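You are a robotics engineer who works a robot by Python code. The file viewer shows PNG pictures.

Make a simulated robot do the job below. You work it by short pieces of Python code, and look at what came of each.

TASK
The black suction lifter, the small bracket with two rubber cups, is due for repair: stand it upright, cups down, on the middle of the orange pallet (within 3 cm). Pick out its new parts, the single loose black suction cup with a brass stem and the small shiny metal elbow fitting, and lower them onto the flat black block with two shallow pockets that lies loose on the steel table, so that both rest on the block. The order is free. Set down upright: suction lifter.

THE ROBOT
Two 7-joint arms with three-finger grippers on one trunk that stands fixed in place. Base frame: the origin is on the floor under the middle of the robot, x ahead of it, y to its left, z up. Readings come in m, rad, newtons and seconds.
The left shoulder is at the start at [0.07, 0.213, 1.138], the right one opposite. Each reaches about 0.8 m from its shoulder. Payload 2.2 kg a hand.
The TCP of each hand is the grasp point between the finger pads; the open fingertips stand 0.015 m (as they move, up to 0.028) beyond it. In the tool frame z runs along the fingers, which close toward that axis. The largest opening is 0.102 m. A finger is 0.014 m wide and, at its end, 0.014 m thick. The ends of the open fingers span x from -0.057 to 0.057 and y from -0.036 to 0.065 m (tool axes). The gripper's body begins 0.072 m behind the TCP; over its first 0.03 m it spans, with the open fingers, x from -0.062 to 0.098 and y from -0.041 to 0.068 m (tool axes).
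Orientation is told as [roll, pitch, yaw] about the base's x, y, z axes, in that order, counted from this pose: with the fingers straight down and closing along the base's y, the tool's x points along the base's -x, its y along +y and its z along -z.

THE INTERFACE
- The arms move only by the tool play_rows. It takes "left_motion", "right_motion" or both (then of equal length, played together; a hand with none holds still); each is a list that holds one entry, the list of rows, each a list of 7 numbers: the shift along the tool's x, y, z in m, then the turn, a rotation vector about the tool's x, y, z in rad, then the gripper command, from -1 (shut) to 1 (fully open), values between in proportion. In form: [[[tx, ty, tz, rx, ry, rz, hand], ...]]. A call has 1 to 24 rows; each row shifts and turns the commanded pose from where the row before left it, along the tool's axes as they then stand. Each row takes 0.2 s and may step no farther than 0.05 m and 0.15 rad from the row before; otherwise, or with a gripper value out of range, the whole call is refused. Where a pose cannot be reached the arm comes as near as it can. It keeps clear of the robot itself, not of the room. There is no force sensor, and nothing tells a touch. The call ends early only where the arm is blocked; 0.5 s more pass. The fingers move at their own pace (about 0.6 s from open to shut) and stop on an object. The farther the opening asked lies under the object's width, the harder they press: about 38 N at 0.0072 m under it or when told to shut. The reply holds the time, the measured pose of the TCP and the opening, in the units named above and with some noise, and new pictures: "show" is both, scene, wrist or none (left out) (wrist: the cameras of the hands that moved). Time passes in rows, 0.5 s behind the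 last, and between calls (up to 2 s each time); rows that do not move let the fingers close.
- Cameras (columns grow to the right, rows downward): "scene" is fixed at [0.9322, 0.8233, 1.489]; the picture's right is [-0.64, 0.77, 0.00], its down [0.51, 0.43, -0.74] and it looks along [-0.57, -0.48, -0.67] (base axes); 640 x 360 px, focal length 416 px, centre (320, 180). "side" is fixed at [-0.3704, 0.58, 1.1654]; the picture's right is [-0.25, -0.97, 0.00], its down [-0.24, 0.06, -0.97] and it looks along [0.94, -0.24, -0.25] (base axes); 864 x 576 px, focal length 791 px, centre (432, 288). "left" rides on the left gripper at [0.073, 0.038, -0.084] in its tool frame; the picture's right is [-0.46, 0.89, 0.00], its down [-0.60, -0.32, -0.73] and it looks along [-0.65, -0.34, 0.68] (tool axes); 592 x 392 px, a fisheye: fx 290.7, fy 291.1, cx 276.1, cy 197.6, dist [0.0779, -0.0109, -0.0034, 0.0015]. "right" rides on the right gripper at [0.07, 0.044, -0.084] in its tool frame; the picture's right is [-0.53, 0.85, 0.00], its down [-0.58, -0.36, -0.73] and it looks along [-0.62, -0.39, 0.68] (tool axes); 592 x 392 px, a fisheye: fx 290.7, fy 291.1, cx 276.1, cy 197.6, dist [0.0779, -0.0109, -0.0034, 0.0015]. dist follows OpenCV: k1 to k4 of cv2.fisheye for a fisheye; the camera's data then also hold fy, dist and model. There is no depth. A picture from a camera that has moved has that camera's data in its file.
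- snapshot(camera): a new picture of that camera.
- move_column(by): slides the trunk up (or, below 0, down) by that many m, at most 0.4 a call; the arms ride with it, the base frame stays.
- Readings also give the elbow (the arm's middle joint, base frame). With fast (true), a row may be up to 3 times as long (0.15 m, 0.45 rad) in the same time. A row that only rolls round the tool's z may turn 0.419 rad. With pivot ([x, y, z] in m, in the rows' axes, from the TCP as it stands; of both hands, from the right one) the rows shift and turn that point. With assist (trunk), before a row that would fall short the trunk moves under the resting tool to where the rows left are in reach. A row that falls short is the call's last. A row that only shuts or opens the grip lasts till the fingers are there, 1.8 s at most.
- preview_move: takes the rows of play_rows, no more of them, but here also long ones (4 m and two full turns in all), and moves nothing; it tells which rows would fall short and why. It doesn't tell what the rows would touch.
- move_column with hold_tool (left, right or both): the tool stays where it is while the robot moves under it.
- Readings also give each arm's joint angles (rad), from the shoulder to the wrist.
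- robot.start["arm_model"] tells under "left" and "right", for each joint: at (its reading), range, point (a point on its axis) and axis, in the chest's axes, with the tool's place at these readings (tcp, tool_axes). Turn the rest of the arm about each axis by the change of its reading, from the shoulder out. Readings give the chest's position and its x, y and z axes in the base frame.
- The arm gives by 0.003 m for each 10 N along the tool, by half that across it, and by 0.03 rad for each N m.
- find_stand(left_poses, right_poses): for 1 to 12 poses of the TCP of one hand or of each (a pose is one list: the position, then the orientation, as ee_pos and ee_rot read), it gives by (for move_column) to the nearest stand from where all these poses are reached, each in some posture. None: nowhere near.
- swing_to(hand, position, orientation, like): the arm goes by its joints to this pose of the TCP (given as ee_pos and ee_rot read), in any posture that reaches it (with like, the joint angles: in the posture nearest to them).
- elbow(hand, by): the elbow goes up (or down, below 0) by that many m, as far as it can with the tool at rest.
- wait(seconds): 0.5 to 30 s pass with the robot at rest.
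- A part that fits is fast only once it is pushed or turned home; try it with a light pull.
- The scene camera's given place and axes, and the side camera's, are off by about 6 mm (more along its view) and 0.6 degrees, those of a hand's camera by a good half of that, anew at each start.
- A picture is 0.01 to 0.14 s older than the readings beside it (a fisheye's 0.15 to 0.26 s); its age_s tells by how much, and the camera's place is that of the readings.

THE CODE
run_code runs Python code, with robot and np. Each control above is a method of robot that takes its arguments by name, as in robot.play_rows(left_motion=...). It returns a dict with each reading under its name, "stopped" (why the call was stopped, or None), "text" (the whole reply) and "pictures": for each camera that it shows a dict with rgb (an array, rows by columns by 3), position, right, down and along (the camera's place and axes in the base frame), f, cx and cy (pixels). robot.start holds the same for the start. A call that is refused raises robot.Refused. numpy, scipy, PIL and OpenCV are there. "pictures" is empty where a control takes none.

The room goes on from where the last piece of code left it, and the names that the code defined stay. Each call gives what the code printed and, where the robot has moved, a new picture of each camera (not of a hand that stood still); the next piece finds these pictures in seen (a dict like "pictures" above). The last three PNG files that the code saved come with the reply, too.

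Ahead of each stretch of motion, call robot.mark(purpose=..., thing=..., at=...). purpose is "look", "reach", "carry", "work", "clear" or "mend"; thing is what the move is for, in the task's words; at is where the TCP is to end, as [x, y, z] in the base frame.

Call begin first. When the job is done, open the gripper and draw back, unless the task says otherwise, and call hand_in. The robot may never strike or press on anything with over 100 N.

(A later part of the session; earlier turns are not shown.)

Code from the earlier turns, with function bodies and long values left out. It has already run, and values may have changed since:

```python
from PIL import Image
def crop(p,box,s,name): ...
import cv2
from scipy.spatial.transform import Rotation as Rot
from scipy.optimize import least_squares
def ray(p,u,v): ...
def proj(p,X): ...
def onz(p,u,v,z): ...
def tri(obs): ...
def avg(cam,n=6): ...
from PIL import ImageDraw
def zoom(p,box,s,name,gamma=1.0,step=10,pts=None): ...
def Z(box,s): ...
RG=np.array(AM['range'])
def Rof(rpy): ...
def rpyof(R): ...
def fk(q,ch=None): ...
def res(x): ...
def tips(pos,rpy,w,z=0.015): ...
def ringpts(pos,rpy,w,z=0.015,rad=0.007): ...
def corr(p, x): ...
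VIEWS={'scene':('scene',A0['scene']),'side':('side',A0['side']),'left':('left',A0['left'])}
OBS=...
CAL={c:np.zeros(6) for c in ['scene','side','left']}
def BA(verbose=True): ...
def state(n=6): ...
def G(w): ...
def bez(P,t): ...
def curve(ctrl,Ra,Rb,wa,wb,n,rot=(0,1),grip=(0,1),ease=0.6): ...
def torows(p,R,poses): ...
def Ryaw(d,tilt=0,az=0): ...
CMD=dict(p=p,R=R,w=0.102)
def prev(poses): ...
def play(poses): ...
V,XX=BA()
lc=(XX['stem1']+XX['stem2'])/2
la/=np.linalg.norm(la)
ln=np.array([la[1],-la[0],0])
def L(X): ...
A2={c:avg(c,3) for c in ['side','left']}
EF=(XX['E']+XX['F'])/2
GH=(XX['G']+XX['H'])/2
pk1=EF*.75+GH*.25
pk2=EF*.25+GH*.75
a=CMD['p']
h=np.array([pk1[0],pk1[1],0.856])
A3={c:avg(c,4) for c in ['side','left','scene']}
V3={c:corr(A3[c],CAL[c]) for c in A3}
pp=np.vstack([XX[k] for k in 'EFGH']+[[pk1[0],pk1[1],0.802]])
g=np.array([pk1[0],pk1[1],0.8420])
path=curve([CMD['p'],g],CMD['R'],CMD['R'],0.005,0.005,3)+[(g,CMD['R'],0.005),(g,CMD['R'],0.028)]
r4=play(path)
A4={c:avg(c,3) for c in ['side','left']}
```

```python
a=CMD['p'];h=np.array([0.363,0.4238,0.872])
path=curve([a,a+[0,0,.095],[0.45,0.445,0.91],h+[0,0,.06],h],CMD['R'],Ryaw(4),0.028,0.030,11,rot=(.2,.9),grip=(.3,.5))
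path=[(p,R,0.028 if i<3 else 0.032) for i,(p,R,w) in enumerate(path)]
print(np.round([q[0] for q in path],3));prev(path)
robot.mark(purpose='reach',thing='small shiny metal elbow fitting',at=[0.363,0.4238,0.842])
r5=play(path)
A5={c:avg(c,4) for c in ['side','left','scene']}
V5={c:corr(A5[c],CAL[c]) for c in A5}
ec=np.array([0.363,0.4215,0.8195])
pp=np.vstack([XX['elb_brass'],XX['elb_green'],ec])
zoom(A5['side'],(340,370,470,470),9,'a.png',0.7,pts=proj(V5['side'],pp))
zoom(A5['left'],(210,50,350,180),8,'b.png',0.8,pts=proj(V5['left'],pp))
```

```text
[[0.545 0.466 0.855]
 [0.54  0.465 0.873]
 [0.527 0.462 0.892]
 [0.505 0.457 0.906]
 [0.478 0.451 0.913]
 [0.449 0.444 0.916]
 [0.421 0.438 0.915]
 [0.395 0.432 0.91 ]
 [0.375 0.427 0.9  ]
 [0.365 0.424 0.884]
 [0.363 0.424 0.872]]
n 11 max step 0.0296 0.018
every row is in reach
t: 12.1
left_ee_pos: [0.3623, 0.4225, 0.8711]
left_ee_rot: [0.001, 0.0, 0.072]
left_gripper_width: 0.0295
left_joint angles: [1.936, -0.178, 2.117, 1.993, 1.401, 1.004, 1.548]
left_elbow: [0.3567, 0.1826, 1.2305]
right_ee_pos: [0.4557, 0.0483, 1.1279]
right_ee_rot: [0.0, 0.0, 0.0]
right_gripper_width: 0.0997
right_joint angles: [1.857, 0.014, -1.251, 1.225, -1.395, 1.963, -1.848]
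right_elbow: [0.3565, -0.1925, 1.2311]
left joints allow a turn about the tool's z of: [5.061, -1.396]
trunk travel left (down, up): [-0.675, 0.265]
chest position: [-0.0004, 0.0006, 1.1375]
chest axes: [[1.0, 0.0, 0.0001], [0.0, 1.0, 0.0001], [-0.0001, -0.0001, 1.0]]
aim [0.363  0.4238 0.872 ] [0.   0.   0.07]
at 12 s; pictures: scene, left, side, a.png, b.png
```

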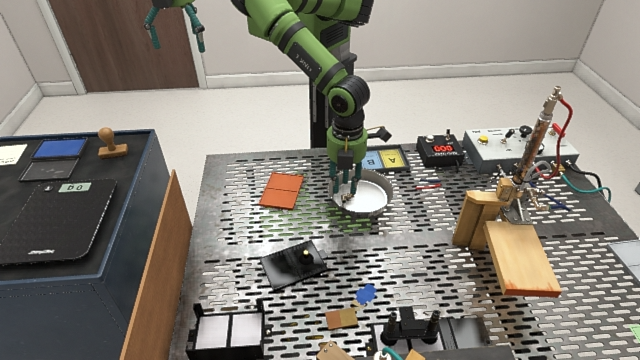

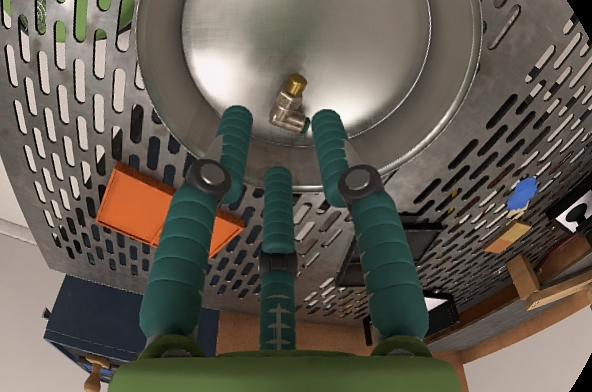

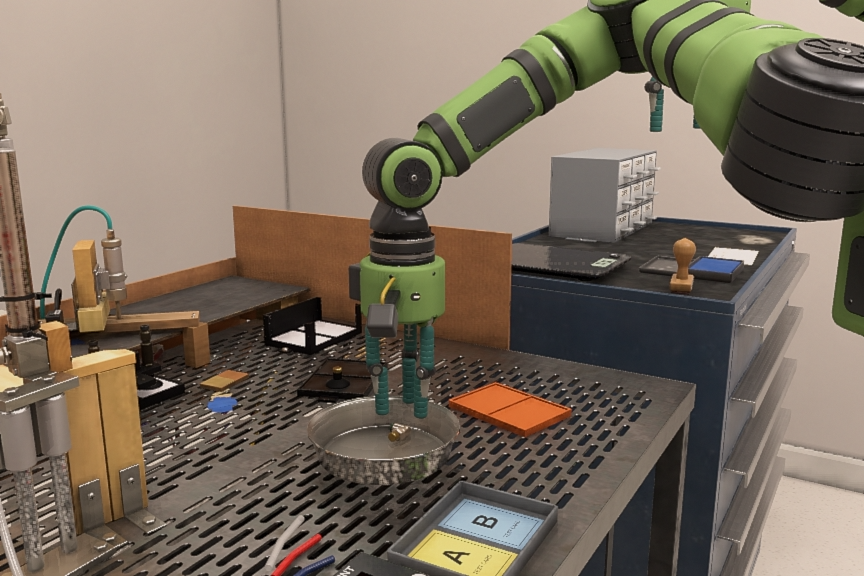

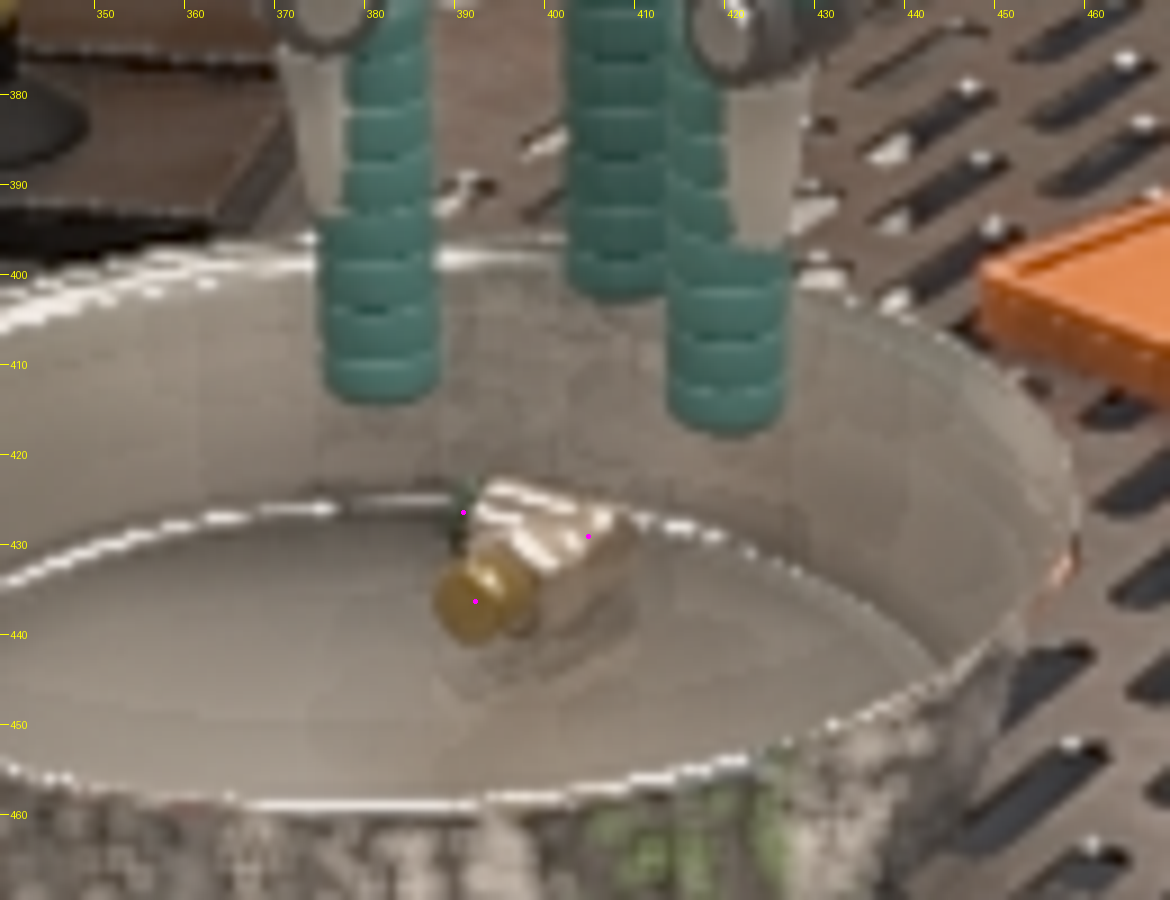

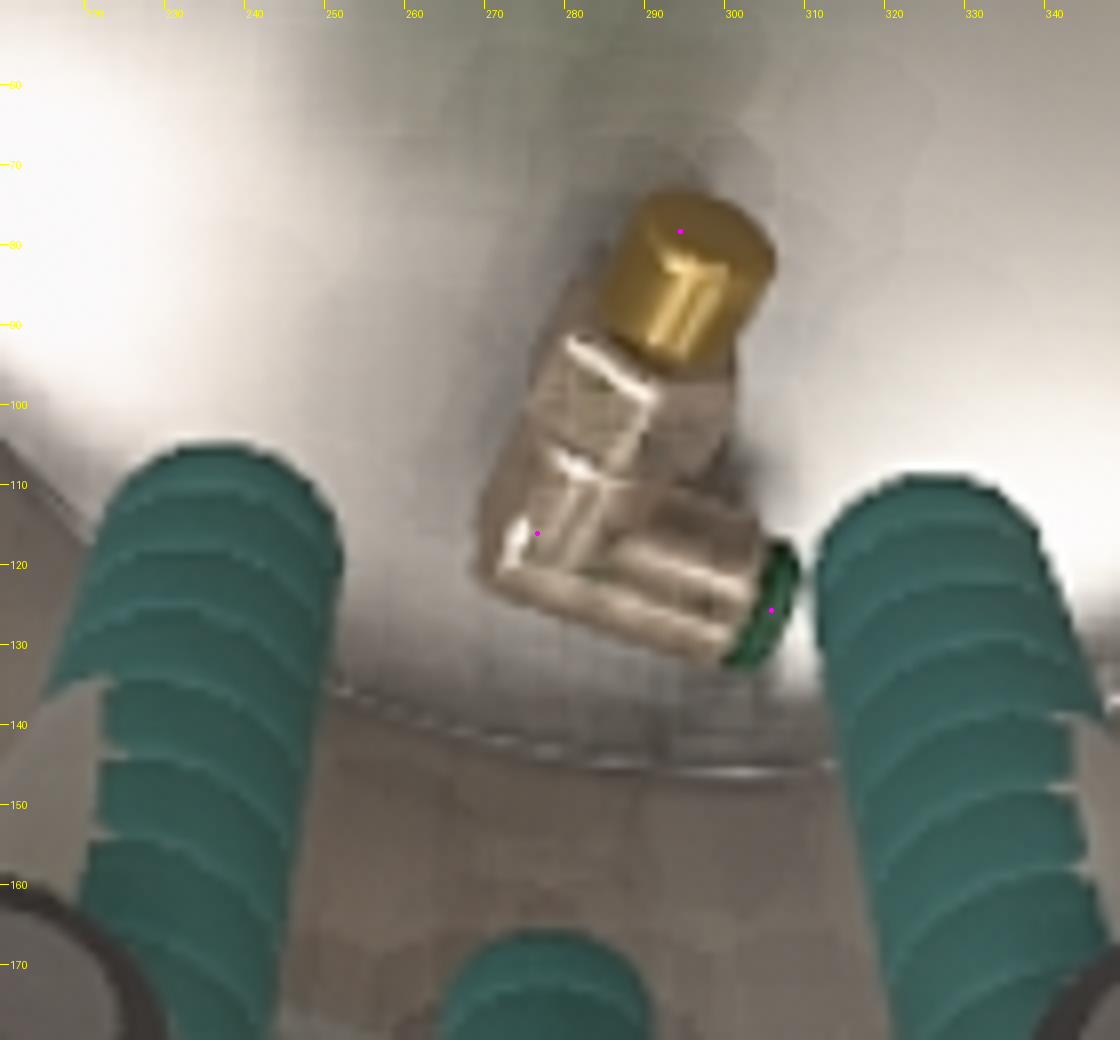

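```python
def ortho(p,c,half,z,n=900,gamma=.8):
    xs=c[0]+np.linspace(-half,half,n);ys=c[1]+np.linspace(half,-half,n)
    X,Y=np.meshgrid(xs,ys);uv=proj(p,np.stack([X.ravel(),Y.ravel(),np.full(X.size,z)],1)).astype(np.float32)
    im=cv2.remap(p['rgb'].astype(np.float32),uv[:,0].reshape(n,n),uv[:,1].reshape(n,n),cv2.INTER_CUBIC)
    im=Image.fromarray((np.clip(im/255,0,1)**gamma*255).astype(np.uint8))
    T=lambda x,y:((x-c[0]+half)/(2*half)*n,(c[1]+half-y)/(2*half)*n)
    return im,T,n/(2*half)
def circ(d,T,s,x,y,r,col): u,v=T(x,y);d.ellipse([u-r*s,v-r*s,u+r*s,v+r*s],outline=col,width=2)
lb=Z((210,50),8)
edge=[onz(V5['left'],*uv,0.8118)[:2] for uv in [lb(340,690),lb(540,752),lb(750,771),(352,139),(400,110),(428,55),(183,40),(195,85)]]
edge=np.array(edge)
r=least_squares(lambda x:np.linalg.norm(edge-x[:2],axis=1)-x[2],[.336,.45,.06]);print(r.x,r.fun.round(4));bw=r.x
im,T,s=ortho(V5['left'],(0.36,0.425),0.045,0.8185);d=ImageDraw.Draw(im)
circ(d,T,s,*bw,'yellow')
gx,gy,yaw=0.3635,0.4238,4
for w,col in [(0.03,'red'),(0.017,'blue')]:
    for a in [90,210,330]:
        fx,fy=gx+(w/2+.007)*np.cos(np.radians(a+yaw)),gy+(w/2+.007)*np.sin(np.radians(a+yaw));circ(d,T,s,fx,fy,.007,col);print(w,a,np.hypot(fx-bw[0],fy-bw[1])+.007)
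im.save('a.png')
```

```text
[0.33658978 0.45100418 0.06236318] [-0.     -0.0004 -0.0009  0.0003  0.0014 -0.001  -0.0002  0.0007]
0.03 90 0.03291454965083738
0.03 210 0.04744688899202316
0.03 330 0.0664740885238945
0.017 90 0.03537269629089922
0.017 210 0.04552874684842292
0.017 330 0.06014092293102681
at 12 s; pictures: a.png
```

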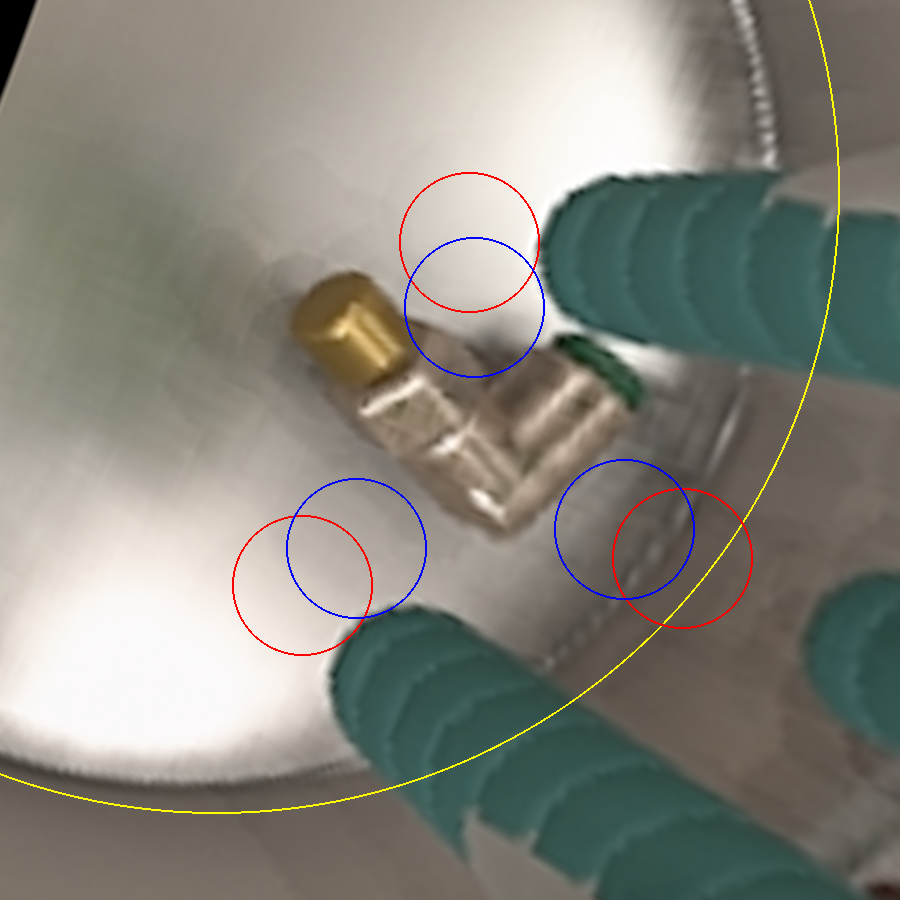

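```python
g=np.array([0.3632,0.4275,0.8418]);R=Ryaw(4)
robot.mark(purpose='reach',thing='small shiny metal elbow fitting',at=g.tolist())
path=curve([CMD['p'],[g[0],g[1],0.865],[g[0],g[1],0.855],g],CMD['R'],R,0.024,0.024,4)+[(g,R,0.024),(g,R,0.008)]
r6=play(path)
A6={c:avg(c,3) for c in ['side','left']}
zoom(A6['side'],(340,370,470,470),8,'a.png',0.7)
zoom(A6['left'],(200,70,360,230),6,'b.png',0.7)
```

```text
t: 13.7
left_ee_pos: [0.3635, 0.428, 0.8419]
left_ee_rot: [0.001, 0.0, 0.072]
left_gripper_width: 0.0125
left_joint angles: [1.873, -0.14, 2.157, 1.958, 1.466, 0.967, 1.52]
left_elbow: [0.3622, 0.1986, 1.209]
right_ee_pos: [0.456, 0.0484, 1.1278]
right_ee_rot: [0.0, 0.0, 0.0]
right_gripper_width: 0.0997
right_joint angles: [1.857, 0.014, -1.251, 1.225, -1.395, 1.963, -1.848]
right_elbow: [0.3544, -0.1927, 1.2306]
left joints allow a turn about the tool's z of: [4.887, -1.396]
trunk travel left (down, up): [-0.675, 0.265]
chest position: [-0.0002, 0.0008, 1.1374]
chest axes: [[1.0, 0.0, -0.0001], [0.0, 1.0, -0.0001], [0.0001, 0.0001, 1.0]]
aim [0.3632 0.4275 0.8418] [0.   0.   0.07]
at 14 s; pictures: scene, left, side, a.png, b.png
```

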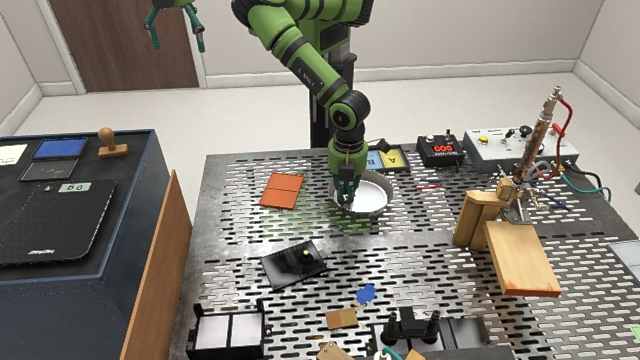

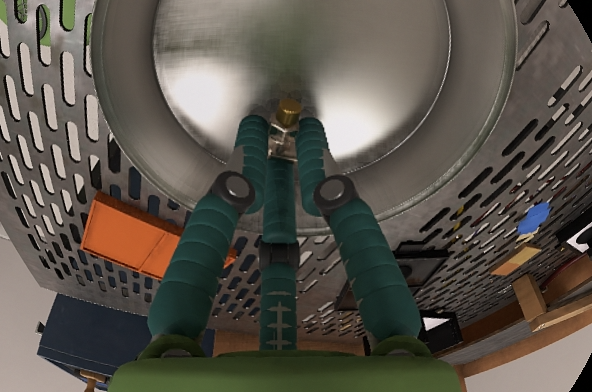

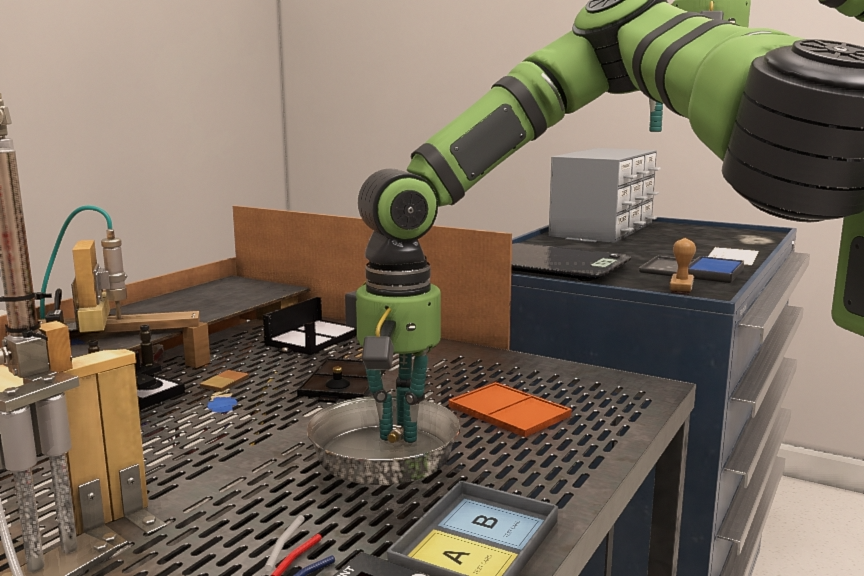

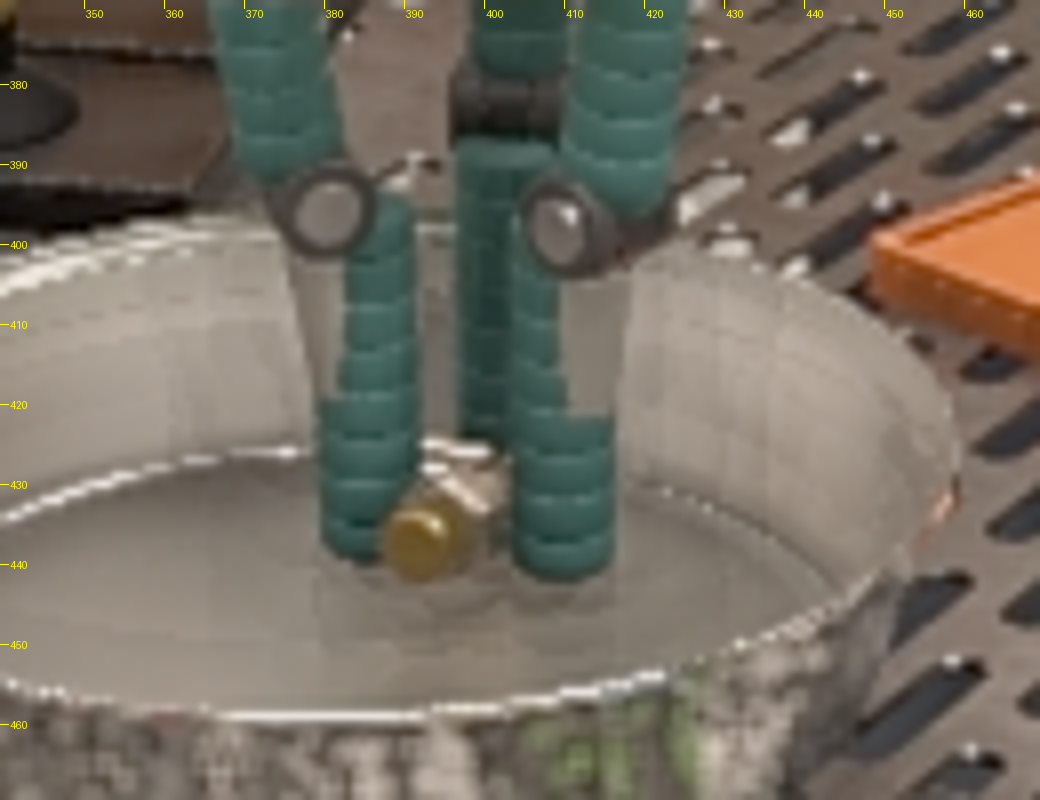

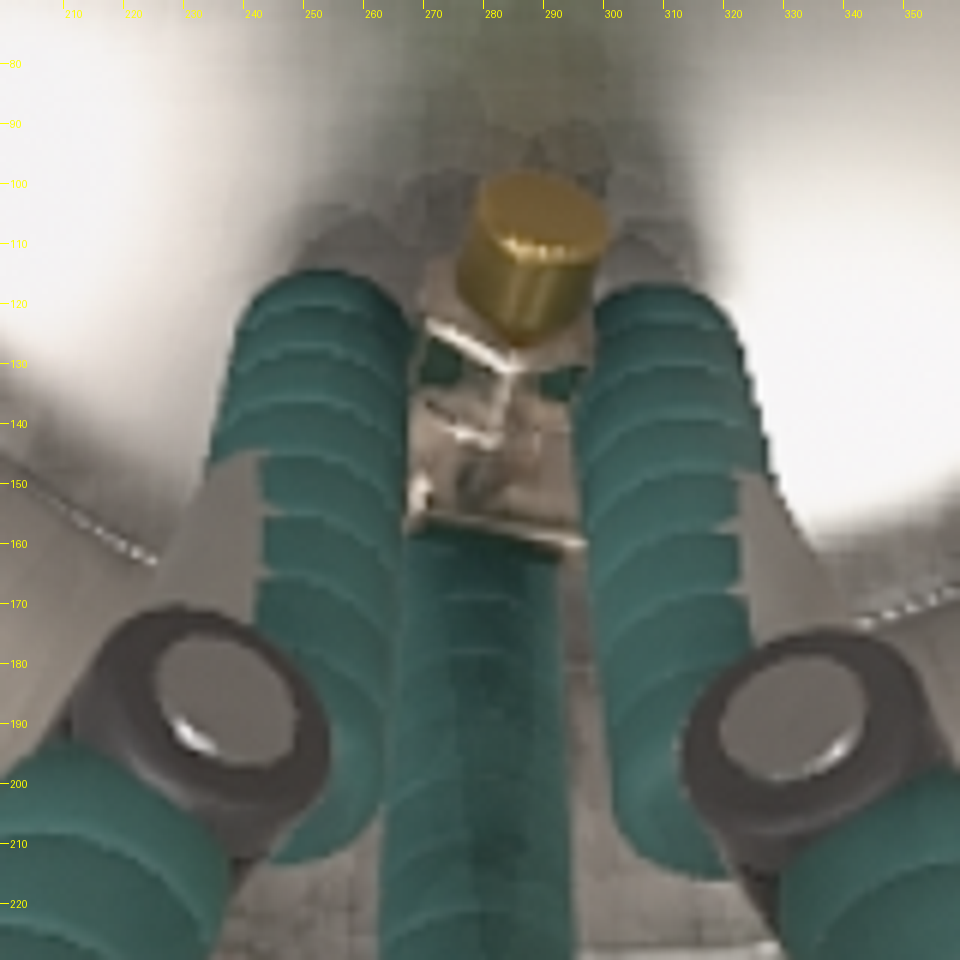

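```python
a=CMD['p'];h=np.array([0.5945,0.4365,0.848])
path=curve([a,a+[0,0,.115],[0.47,0.428,0.93],h+[0,0,.085],h],CMD['R'],Ryaw(-10),0.008,0.008,14,rot=(.2,.9))
print(np.round([q[0] for q in path],3));prev(path+[(h-[0,0,.015],Ryaw(-10),.008)])
def ik(p,R,qi,ch=None):
    def f(q):
        P,Q,_=fk(q,ch);return np.r_[(P-p)*10,Rot.from_matrix(Q@R.T).as_rotvec(),(q-qi)*0.003]
    r=least_squares(f,np.clip(qi,RG[:,0]+1e-3,RG[:,1]-1e-3),bounds=(RG[:,0],RG[:,1]));return r.x,np.abs(r.fun[:6]).max()
qb=np.array(r4['left_joint angles'])
print(ik(h-[0,0,.015],Ryaw(-10),qb))
azl=np.degrees(np.arctan2(ln[1],ln[0]));print(azl)
for th in [40,45,50]:
    Rg=Ryaw(azl-90,th,azl);tcp=lc+[0,0,0.8415]-0.022*Rg[:,2]
    q,e=ik(tcp,Rg,qb);print(th,q.round(2),e,fk(q)[2][[3,5]].round(3))
pc=(XX['A']+XX['B']+XX['C']+XX['D'])/4;pa=XX['D']-XX['A']+XX['C']-XX['B'];azp=np.degrees(np.arctan2(pa[1],pa[0]));print(pc,azp)
for az in [azp-90,azp+90]:
    qq=q.copy()
    for f in np.linspace(0,1,8):
        z=azl+(az-azl)*f;Rg=Ryaw(z-90,45,z);tcp=(lc*(1-f)+pc*[1,1,0]*f)+[0,0,0.84]-0.022*Rg[:,2]
        qq,e=ik(tcp,Rg,qq)
    print(az,qq.round(2),e,fk(qq)[2][[3,5]].round(3))
```

```text
[[0.364 0.428 0.854]
 [0.366 0.428 0.871]
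 [0.374 0.428 0.89 ]
 [0.39  0.428 0.909]
 [0.415 0.428 0.921]
 [0.443 0.429 0.926]
 [0.473 0.43  0.927]
 [0.502 0.432 0.924]
 [0.53  0.433 0.917]
 [0.555 0.434 0.907]
 [0.575 0.435 0.893]
 [0.588 0.436 0.876]
 [0.593 0.436 0.86 ]
 [0.594 0.436 0.848]]
n 15 max step 0.0297 0.032
every row is in reach
(array([1.46062301, 0.1598757 , 1.80584263, 0.50932011, 1.43324639,
       1.370128  , 2.2988486 ]), np.float64(1.7500073614903915e-05))
42.362013874452416
40 [1.36 0.44 1.73 0.75 2.08 0.78 0.89] 2.9423507233607644e-05 [[0.325 0.367 1.077]
 [0.449 0.613 1.022]]
45 [1.24 0.36 1.59 0.88 2.38 0.81 0.81] 2.9654235419604835e-05 [[0.328 0.348 1.049]
 [0.438 0.602 1.008]]
50 [1.12 0.32 1.46 0.97 2.63 0.82 0.79] 2.956448532447829e-05 [[0.322 0.335 1.018]
 [0.427 0.593 0.993]]
[0.42778555 0.28460644 0.80604116] 29.148336311713496
-60.85166368828651 [ 1.47 -0.25  1.92  1.95  2.06  2.01 -1.23] 1.942508227730499e-06 [[0.368 0.166 1.098]
 [0.347 0.43  1.007]]
119.14833631171349 [ 0.5  -0.4   0.17  1.58  1.77  2.01  3.  ] 0.09078018163418596 [[0.231 0.1   0.906]
 [0.492 0.134 1.003]]
at 14 s; pictures: scene, side
```

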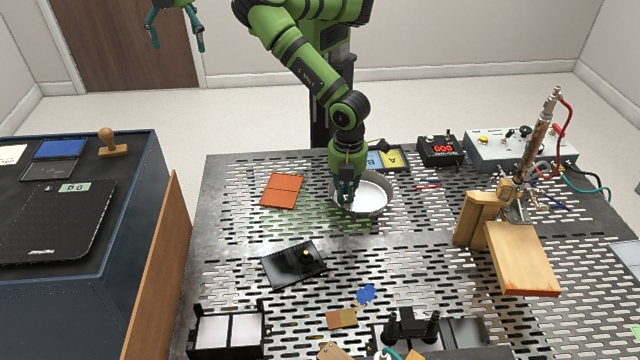

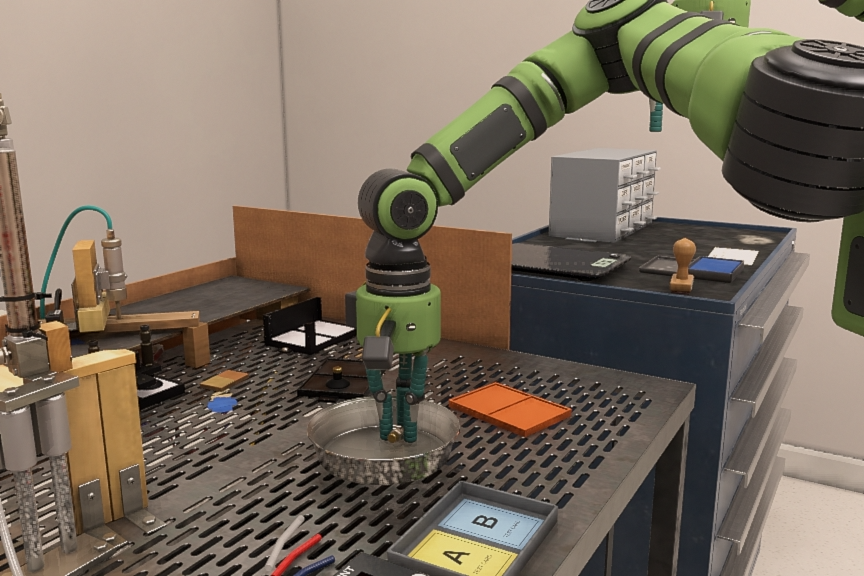

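```python
robot.mark(purpose='carry',thing='small shiny metal elbow fitting',at=[0.5945,0.4365,0.8335])
r7=play(path)
A7={c:avg(c,4) for c in ['side','left']}
V7={c:corr(A7[c],CAL[c]) for c in A7}
pp=np.vstack([XX[k] for k in 'EFGH']+[[0.5945,0.4365,0.8025]])
zoom(A7['side'],(280,320,400,410),10,'a.png',0.6,pts=proj(V7['side'],pp))
zoom(A7['left'],(170,0,430,240),4.5,'b.png',0.6,pts=proj(V7['left'],pp))
```

```text
t: 17.0
left_ee_pos: [0.5944, 0.4364, 0.8474]
left_ee_rot: [0.001, -0.001, -0.176]
left_gripper_width: 0.0125
left_joint angles: [1.555, 0.168, 2.042, 0.543, 1.168, 1.319, 2.304]
left_elbow: [0.3633, 0.2912, 1.1185]
right_ee_pos: [0.456, 0.0484, 1.1278]
right_ee_rot: [0.0, 0.0, 0.0]
right_gripper_width: 0.0997
right_joint angles: [1.857, 0.014, -1.251, 1.227, -1.395, 1.962, -1.847]
right_elbow: [0.3571, -0.1893, 1.2338]
left joints allow a turn about the tool's z of: [5.411, -0.698]
trunk travel left (down, up): [-0.675, 0.265]
chest position: [0.0005, -0.0002, 1.1375]
chest axes: [[1.0, 0.0, -0.0001], [0.0, 1.0, 0.0], [0.0001, 0.0, 1.0]]
aim [0.5945 0.4365 0.848 ] [ 0.     0.    -0.175]
at 17 s; pictures: scene, left, side, a.png, b.png
```

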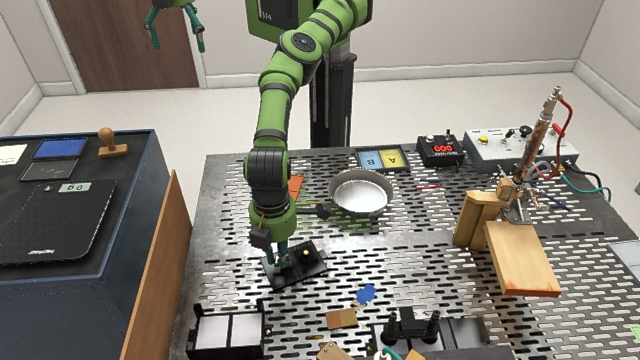

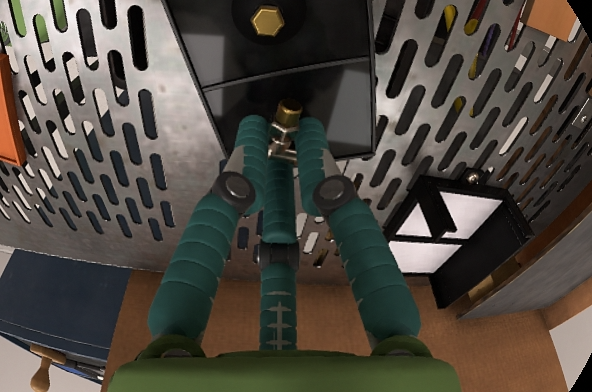

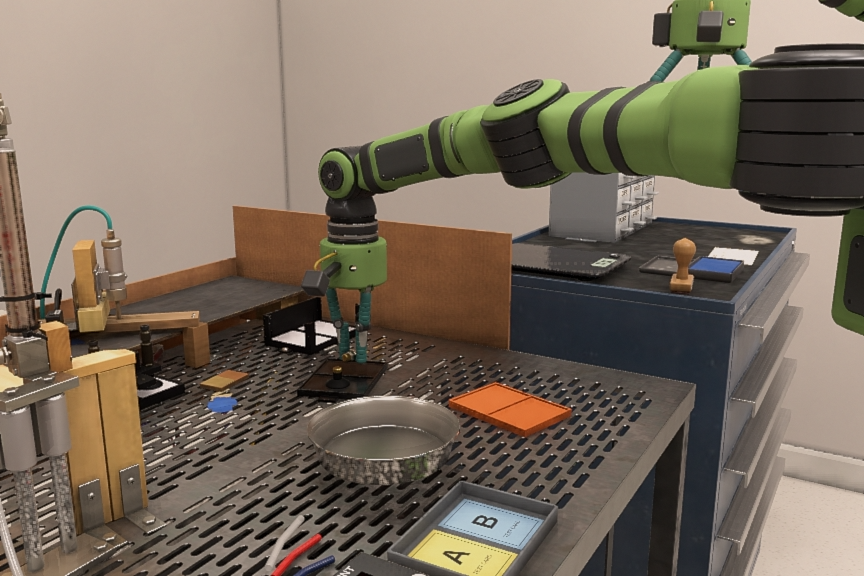

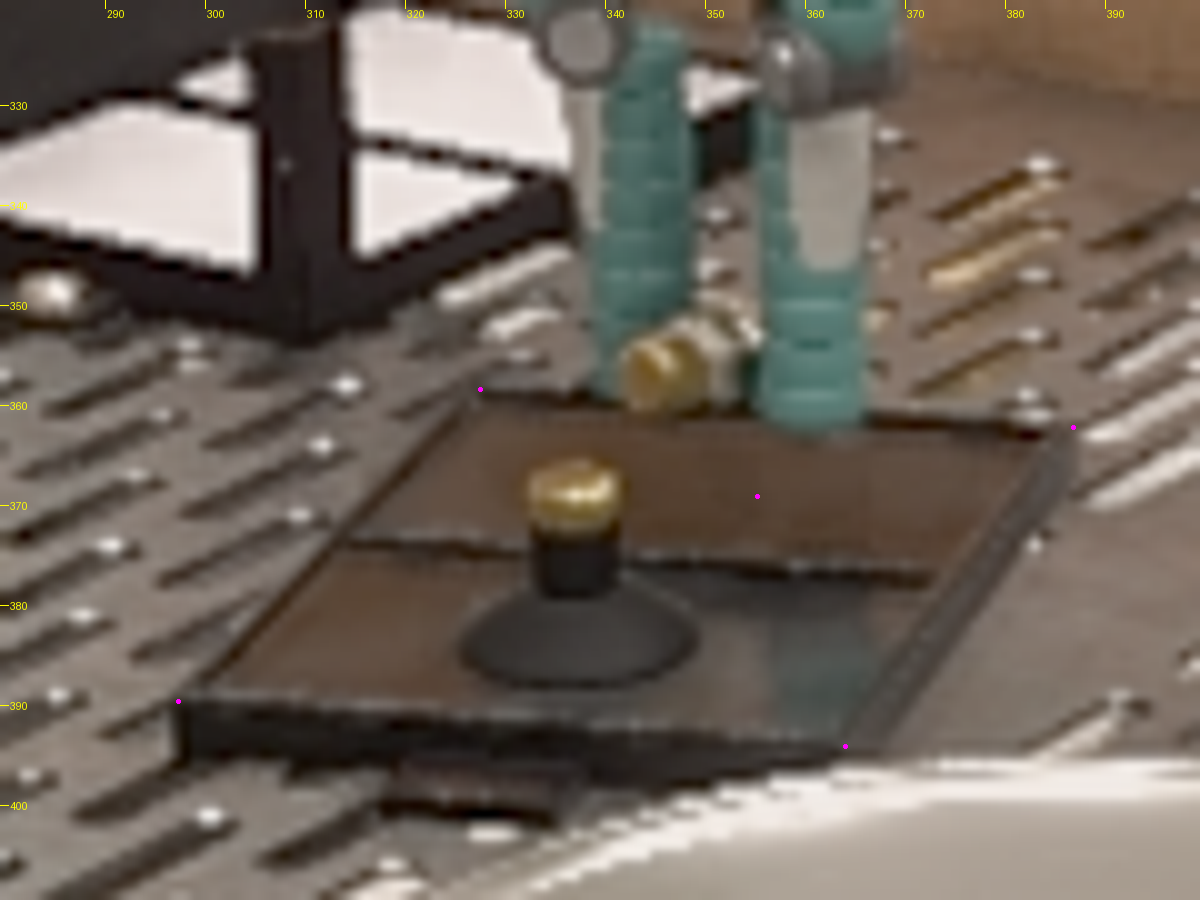

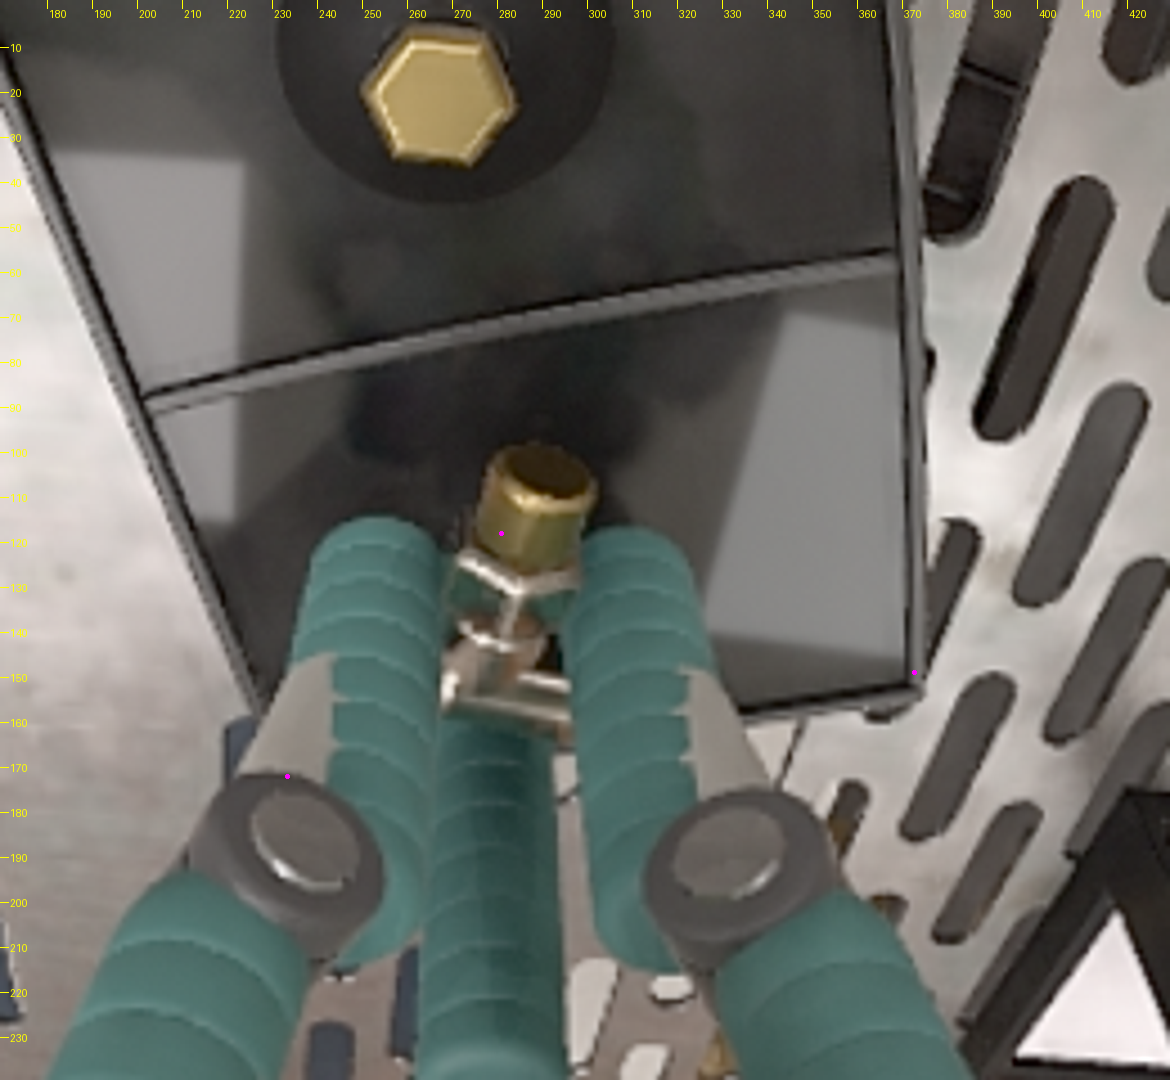

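```python
VIEWS['l3']=('left',A3['left']);VIEWS['l4']=('left',A4['left']);VIEWS['l7']=('left',A7['left']);VIEWS['l5']=('left',A5['left'])
z3=Z((140,20),4.5);z4=Z((140,20),4);z7=Z((170,0),4.5);s7=Z((280,320),10)
OBS['E']['l3']=z3(296,165);OBS['F']['l3']=z3(1052,266);OBS['E']['l4']=z4(220,183);OBS['F']['l4']=z4(963,285);OBS['G']['l4']=z4(725,868);OBS['G']['l7']=z7(925,697)
OBS['E']['side']=s7(845,738)
OBS['cuptop2']=dict(l7=z7(440,97),l4=z4(566,545),side=s7(575,478))
OBS['elb_brass']['l5']=lb(712,228);OBS['elb_green']['l5']=(*lb(775,608),1.5)
V,XX=BA()
```

```text
scene [ 0.0031 -0.0005 -0.0025  0.0004  0.0006  0.0015]
side [-0.0008 -0.0007 -0.0032 -0.0067  0.001   0.0015]
left [-0.0022  0.0017  0.0018 -0.0046  0.0012 -0.0022]
A [0.3981 0.2205 0.8053] {'scene': [0.1, -0.2], 'side': [0.2, 0.1], 'left': [0.4, -0.0], 'l1': [-0.0, 0.1]}
B [0.3576 0.2926 0.8057] {'scene': [-0.1, 0.2], 'side': [-1.0, 1.1], 'left': [-0.9, 0.2], 'l1': [-0.3, 0.7]}
C [0.4591 0.3484 0.8061] {'scene': [-0.3, -0.2], 'side': [-0.3, 0.1], 'left': [-0.2, -0.1]}
D [0.4982 0.277  0.8068] {'scene': [-0.3, -0.5], 'side': [0.3, -0.2], 'left': [1.1, -0.8]}
E [0.5025 0.4411 0.8047] {'scene': [-0.3, -0.1], 'side': [-0.1, 1.0], 'left': [0.2, 0.7], 'l1': [0.7, 0.2], 'l3': [-0.4, -0.3], 'l4': [0.1, 0.2]}
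F [0.5384 0.5166 0.8044] {'scene': [0.0, 0.2], 'side': [0.6, -0.3], 'left': [0.3, -0.3], 'l3': [0.3, 0.5], 'l4': [-0.2, -0.5]}
G [0.6427 0.4672 0.8043] {'scene': [-0.7, 0.3], 'side': [-0.3, -0.5], 'left': [0.1, -0.1], 'l1': [0.1, 0.2], 'l4': [-0.3, 0.2], 'l7': [-0.1, -0.6]}
H [0.6067 0.3925 0.8041] {'scene': [-0.3, -0.2], 'side': [-0.3, -0.0], 'left': [-0.2, -0.3]}
cuptop [0.3167 0.467  0.8345] {'scene': [0.4, -0.3], 'side': [0.2, 0.3], 'left': [-0.1, 0.1], 'l1': [0.1, 0.2]}
elb_brass [0.3458 0.4392 0.8214] {'scene': [0.5, -0.2], 'side': [-0.5, 0.2], 'left': [0.7, -0.0], 'l5': [-0.4, 0.2]}
elb_green [0.3757 0.4335 0.8183] {'scene': [0.5, -0.3], 'side': [0.4, 0.5], 'left': [-0.1, 0.0], 'l1': [0.7, 1.8], 'l5': [1.1, 0.5]}
stem1 [0.5844 0.6898 0.8857] {'scene': [0.4, 0.0], 'side': [0.0, 0.2], 'l1': [-0.2, 0.2]}
stem2 [0.5381 0.7405 0.8855] {'scene': [-0.2, -0.1], 'side': [-0.2, 0.3], 'l1': [0.1, 0.2]}
blue [0.5321 0.6062 0.7973] {'scene': [0.1, -0.0], 'side': [-0.3, 0.2], 'left': [-0.5, 0.4]}
tanL [0.6147 0.5732 0.8031] {'scene': [0.1, 0.3], 'side': [0.1, -0.6], 'left': [-0.3, -0.8]}
post_bolt [0.2736 0.6657 0.8036] {'side': [-0.1, -0.0], 'left': [-0.2, 0.1]}
scr1 [0.2959 0.6808 0.8314] {'side': [0.1, 0.0], 'left': [0.1, -0.0]}
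scr2 [0.2756 0.7097 0.8321] {'side': [0.0, 0.0], 'left': [0.1, -0.0]}
bs1 [0.5711 0.7079 0.8582] {'scene': [0.2, 0.0], 'l1': [-0.1, 0.0]}
bs2 [0.5549 0.7265 0.8576] {'scene': [0.0, -0.0], 'l1': [-0.0, 0.0]}
ts1 [0.5347 0.6909 0.8369] {'scene': [-0.0, 0.0], 'l1': [0.0, -0.0]}
ts2 [0.5447 0.7008 0.8357] {'scene': [0.4, -0.0], 'l1': [-0.2, 0.1]}
tabL [0.5373 0.6784 0.8331] {'scene': [-0.3, -0.0], 'l1': [0.2, -0.1]}
tabR [0.5222 0.6947 0.8333] {'scene': [0.0, -0.0], 'l1': [-0.0, 0.0]}
blkFL [0.5708 0.6985 0.8565] {'scene': [0.0, 0.0], 'l1': [-0.0, 0.0]}
blkFR [0.5449 0.7274 0.8566] {'scene': [-0.1, 0.0], 'l1': [0.1, -0.0]}
white [0.581  0.6571 0.8094] {'scene': [0.5, 0.2], 'l1': [-0.1, 0.1], 'side': [0.2, -0.0]}
cuptop2 [0.5465 0.4661 0.8253] {'l7': [0.2, -0.2], 'l4': [-0.2, 0.2], 'side': [0.5, 0.1]}
[[1.3, -0.2], [0.3, -0.2], [-0.8, -0.1], [-0.0, -1.2], [-0.7, 0.1], [0.3, 0.1], [-0.0, 0.2], [-0.2, -0.1], [0.3, 0.3], [-2.3, 0.1], [0.3, -0.7], [4.5, -0.0], [-0.5, -0.7], [0.2, -0.7], [0.9, -0.9], [0.2, -0.2], [-0.0, -0.5], [-0.3, -0.3]]
at 17 s; pictures: none, as the robot has not moved
```

```python
g=np.array([0.5950,0.4365,0.8334])
robot.mark(purpose='carry',thing='small shiny metal elbow fitting',at=g.tolist())
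path=curve([CMD['p'],g],CMD['R'],CMD['R'],0.008,0.008,3)+[(g,CMD['R'],0.008),(g,CMD['R'],0.030)]
r8=play(path)
A8={c:avg(c,3) for c in ['side','left']}
zoom(A8['side'],(280,320,400,410),10,'a.png',0.6)
zoom(A8['left'],(170,0,430,240),4,'b.png',0.6)
```

```text
t: 18.5
left_ee_pos: [0.5955, 0.4369, 0.8341]
left_ee_rot: [0.001, -0.001, -0.176]
left_gripper_width: 0.0277
left_joint angles: [1.506, 0.209, 2.044, 0.442, 1.175, 1.321, 2.351]
left_elbow: [0.3575, 0.3003, 1.1073]
right_ee_pos: [0.4555, 0.0482, 1.128]
right_ee_rot: [0.0, 0.0, 0.0]
right_gripper_width: 0.0997
right_joint angles: [1.857, 0.014, -1.251, 1.227, -1.395, 1.962, -1.847]
right_elbow: [0.3571, -0.1893, 1.2338]
left joints allow a turn about the tool's z of: [5.411, -0.698]
trunk travel left (down, up): [-0.675, 0.265]
chest position: [-0.0, -0.0004, 1.1375]
chest axes: [[1.0, 0.0, 0.0004], [0.0, 1.0, 0.0002], [-0.0004, -0.0002, 1.0]]
aim [0.595  0.4365 0.8334] [ 0.     0.    -0.175]
at 18 s; pictures: scene, left, side, a.png, b.png
```

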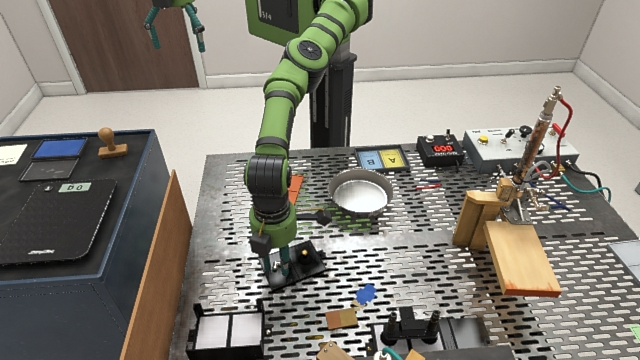

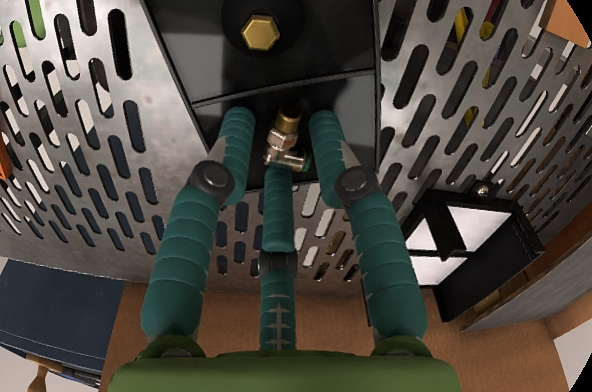

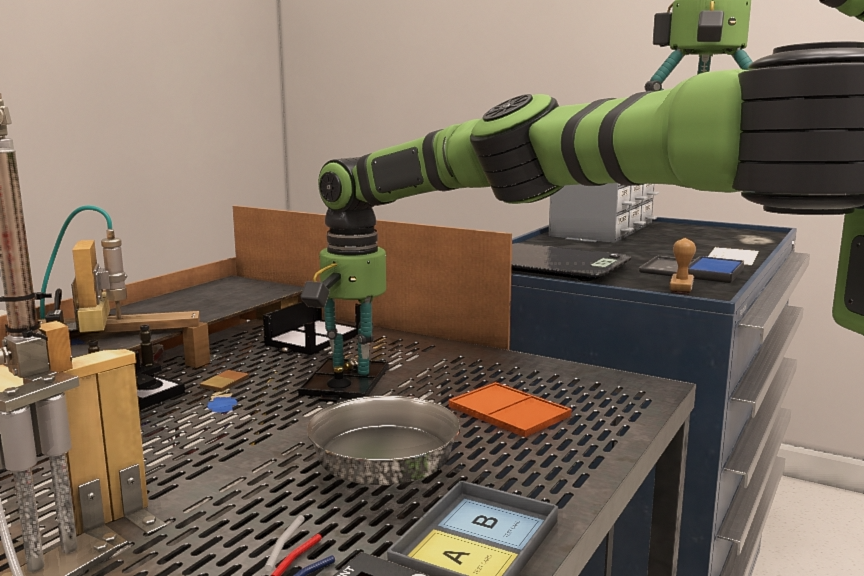

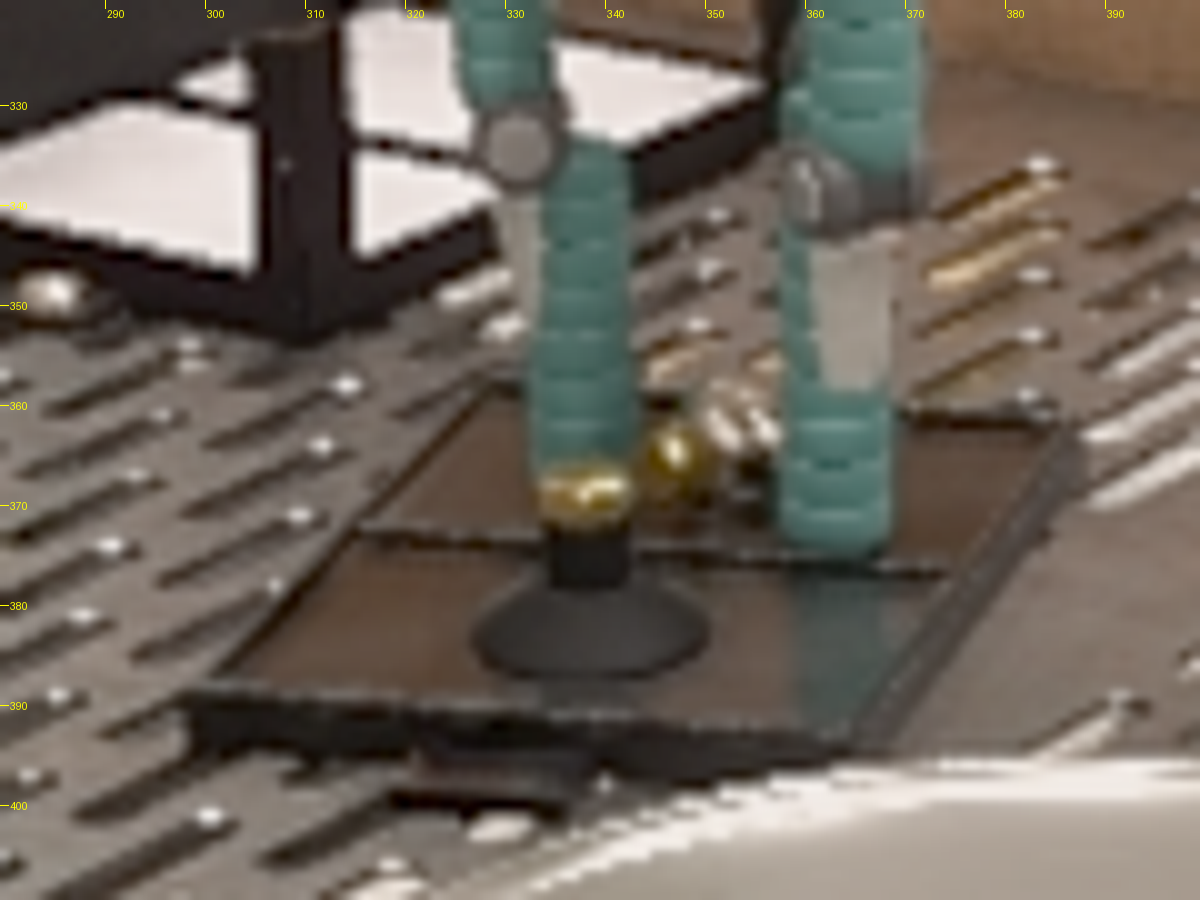

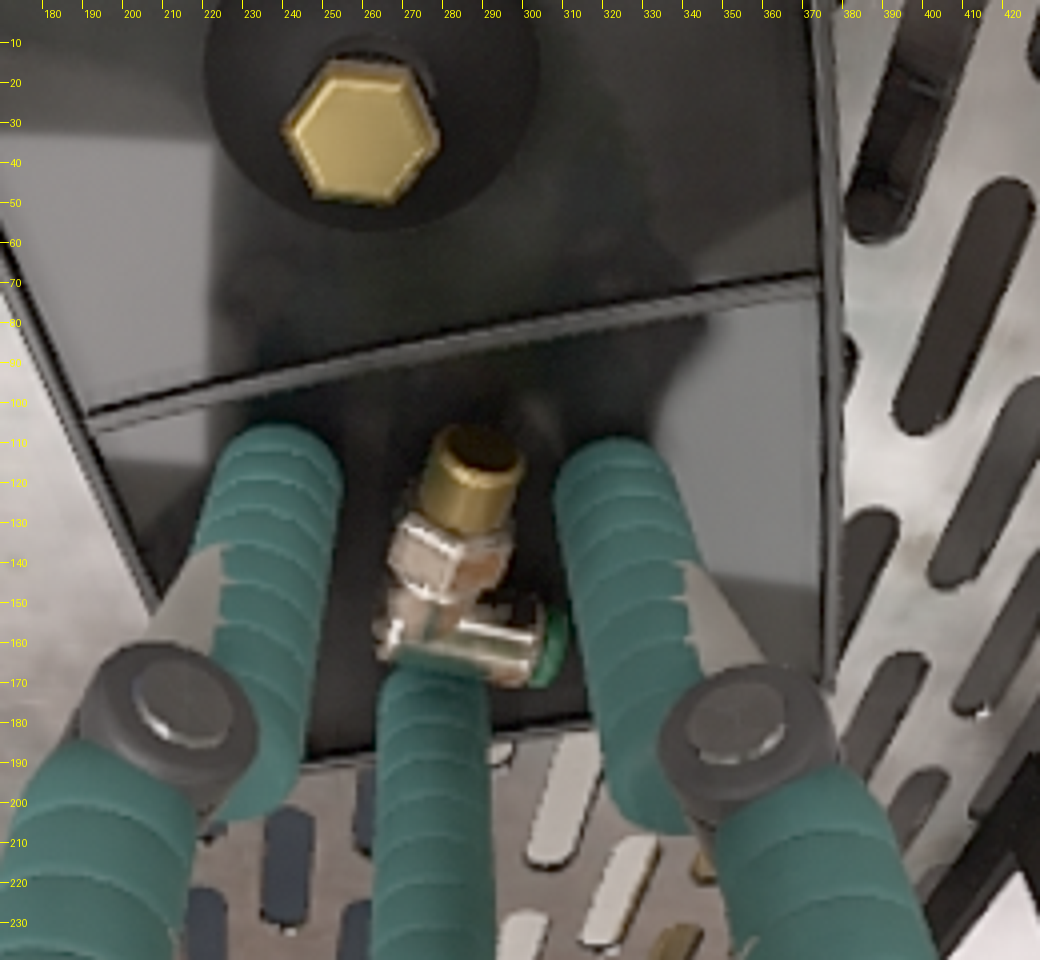

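```python
def setframe():
    global lc,la,ln
    lc=(XX['stem1']+XX['stem2'])/2;la=XX['stem2']-XX['stem1'];la[2]=0;la/=np.linalg.norm(la);ln=np.array([la[1],-la[0],0]);lc[2]=0
setframe()
def W(a,n,z): return lc+a*la+n*ln+np.array([0,0,z])
def boxe(a0,a1,n0,n1,z0,z1):
    c=[[ (a,n,z) for a,n in [(a0,n0),(a1,n0),(a1,n1),(a0,n1),(a0,n0)]] for z in (z0,z1)]
    return c+[[(a,n,z0),(a,n,z1)] for a in (a0,a1) for n in (n0,n1)]
def cir(a,n,z,r): return [(a+r*np.cos(t),n+r*np.sin(t),z) for t in np.linspace(0,2*np.pi,25)]
MOD=boxe(-.0195,.0195,-.0045,.011,.8335,.8565)+boxe(-.011,.011,-.0426,-.012,.8275,.8335)+boxe(-.044,.044,-.012,.012,.8275,.8335)+[cir(s*.0342,0,.8105,.0146) for s in(-1,1)]+[cir(s*.0342,0,.8855,.0045) for s in(-1,1)]
def wire(p,box,s,name,lines,gamma=.5,extra=[]):
    zoom(p,box,s,name,gamma);im=Image.open(name);d=ImageDraw.Draw(im)
    for col,LL in [((0,255,0),[np.array([W(*x) for x in l]) for l in lines]),((255,0,255),extra)]:
        for l in LL:
            uv=proj(p,l);d.line([((u-box[0]+.5)*s,(v-box[1]+.5)*s) for u,v in uv],fill=col,width=1)
    im.save(name)
wire(V['l1'],(470,185,592,305),10,'a.png',MOD)
v2=corr(A2['left'],CAL['left'])
wire(v2,(480,215,592,335),10,'b.png',MOD)
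wire(V['side'],(110,315,200,415),10,'c.png',MOD)
```

```text
at 18 s; pictures: a.png, b.png, c.png
```

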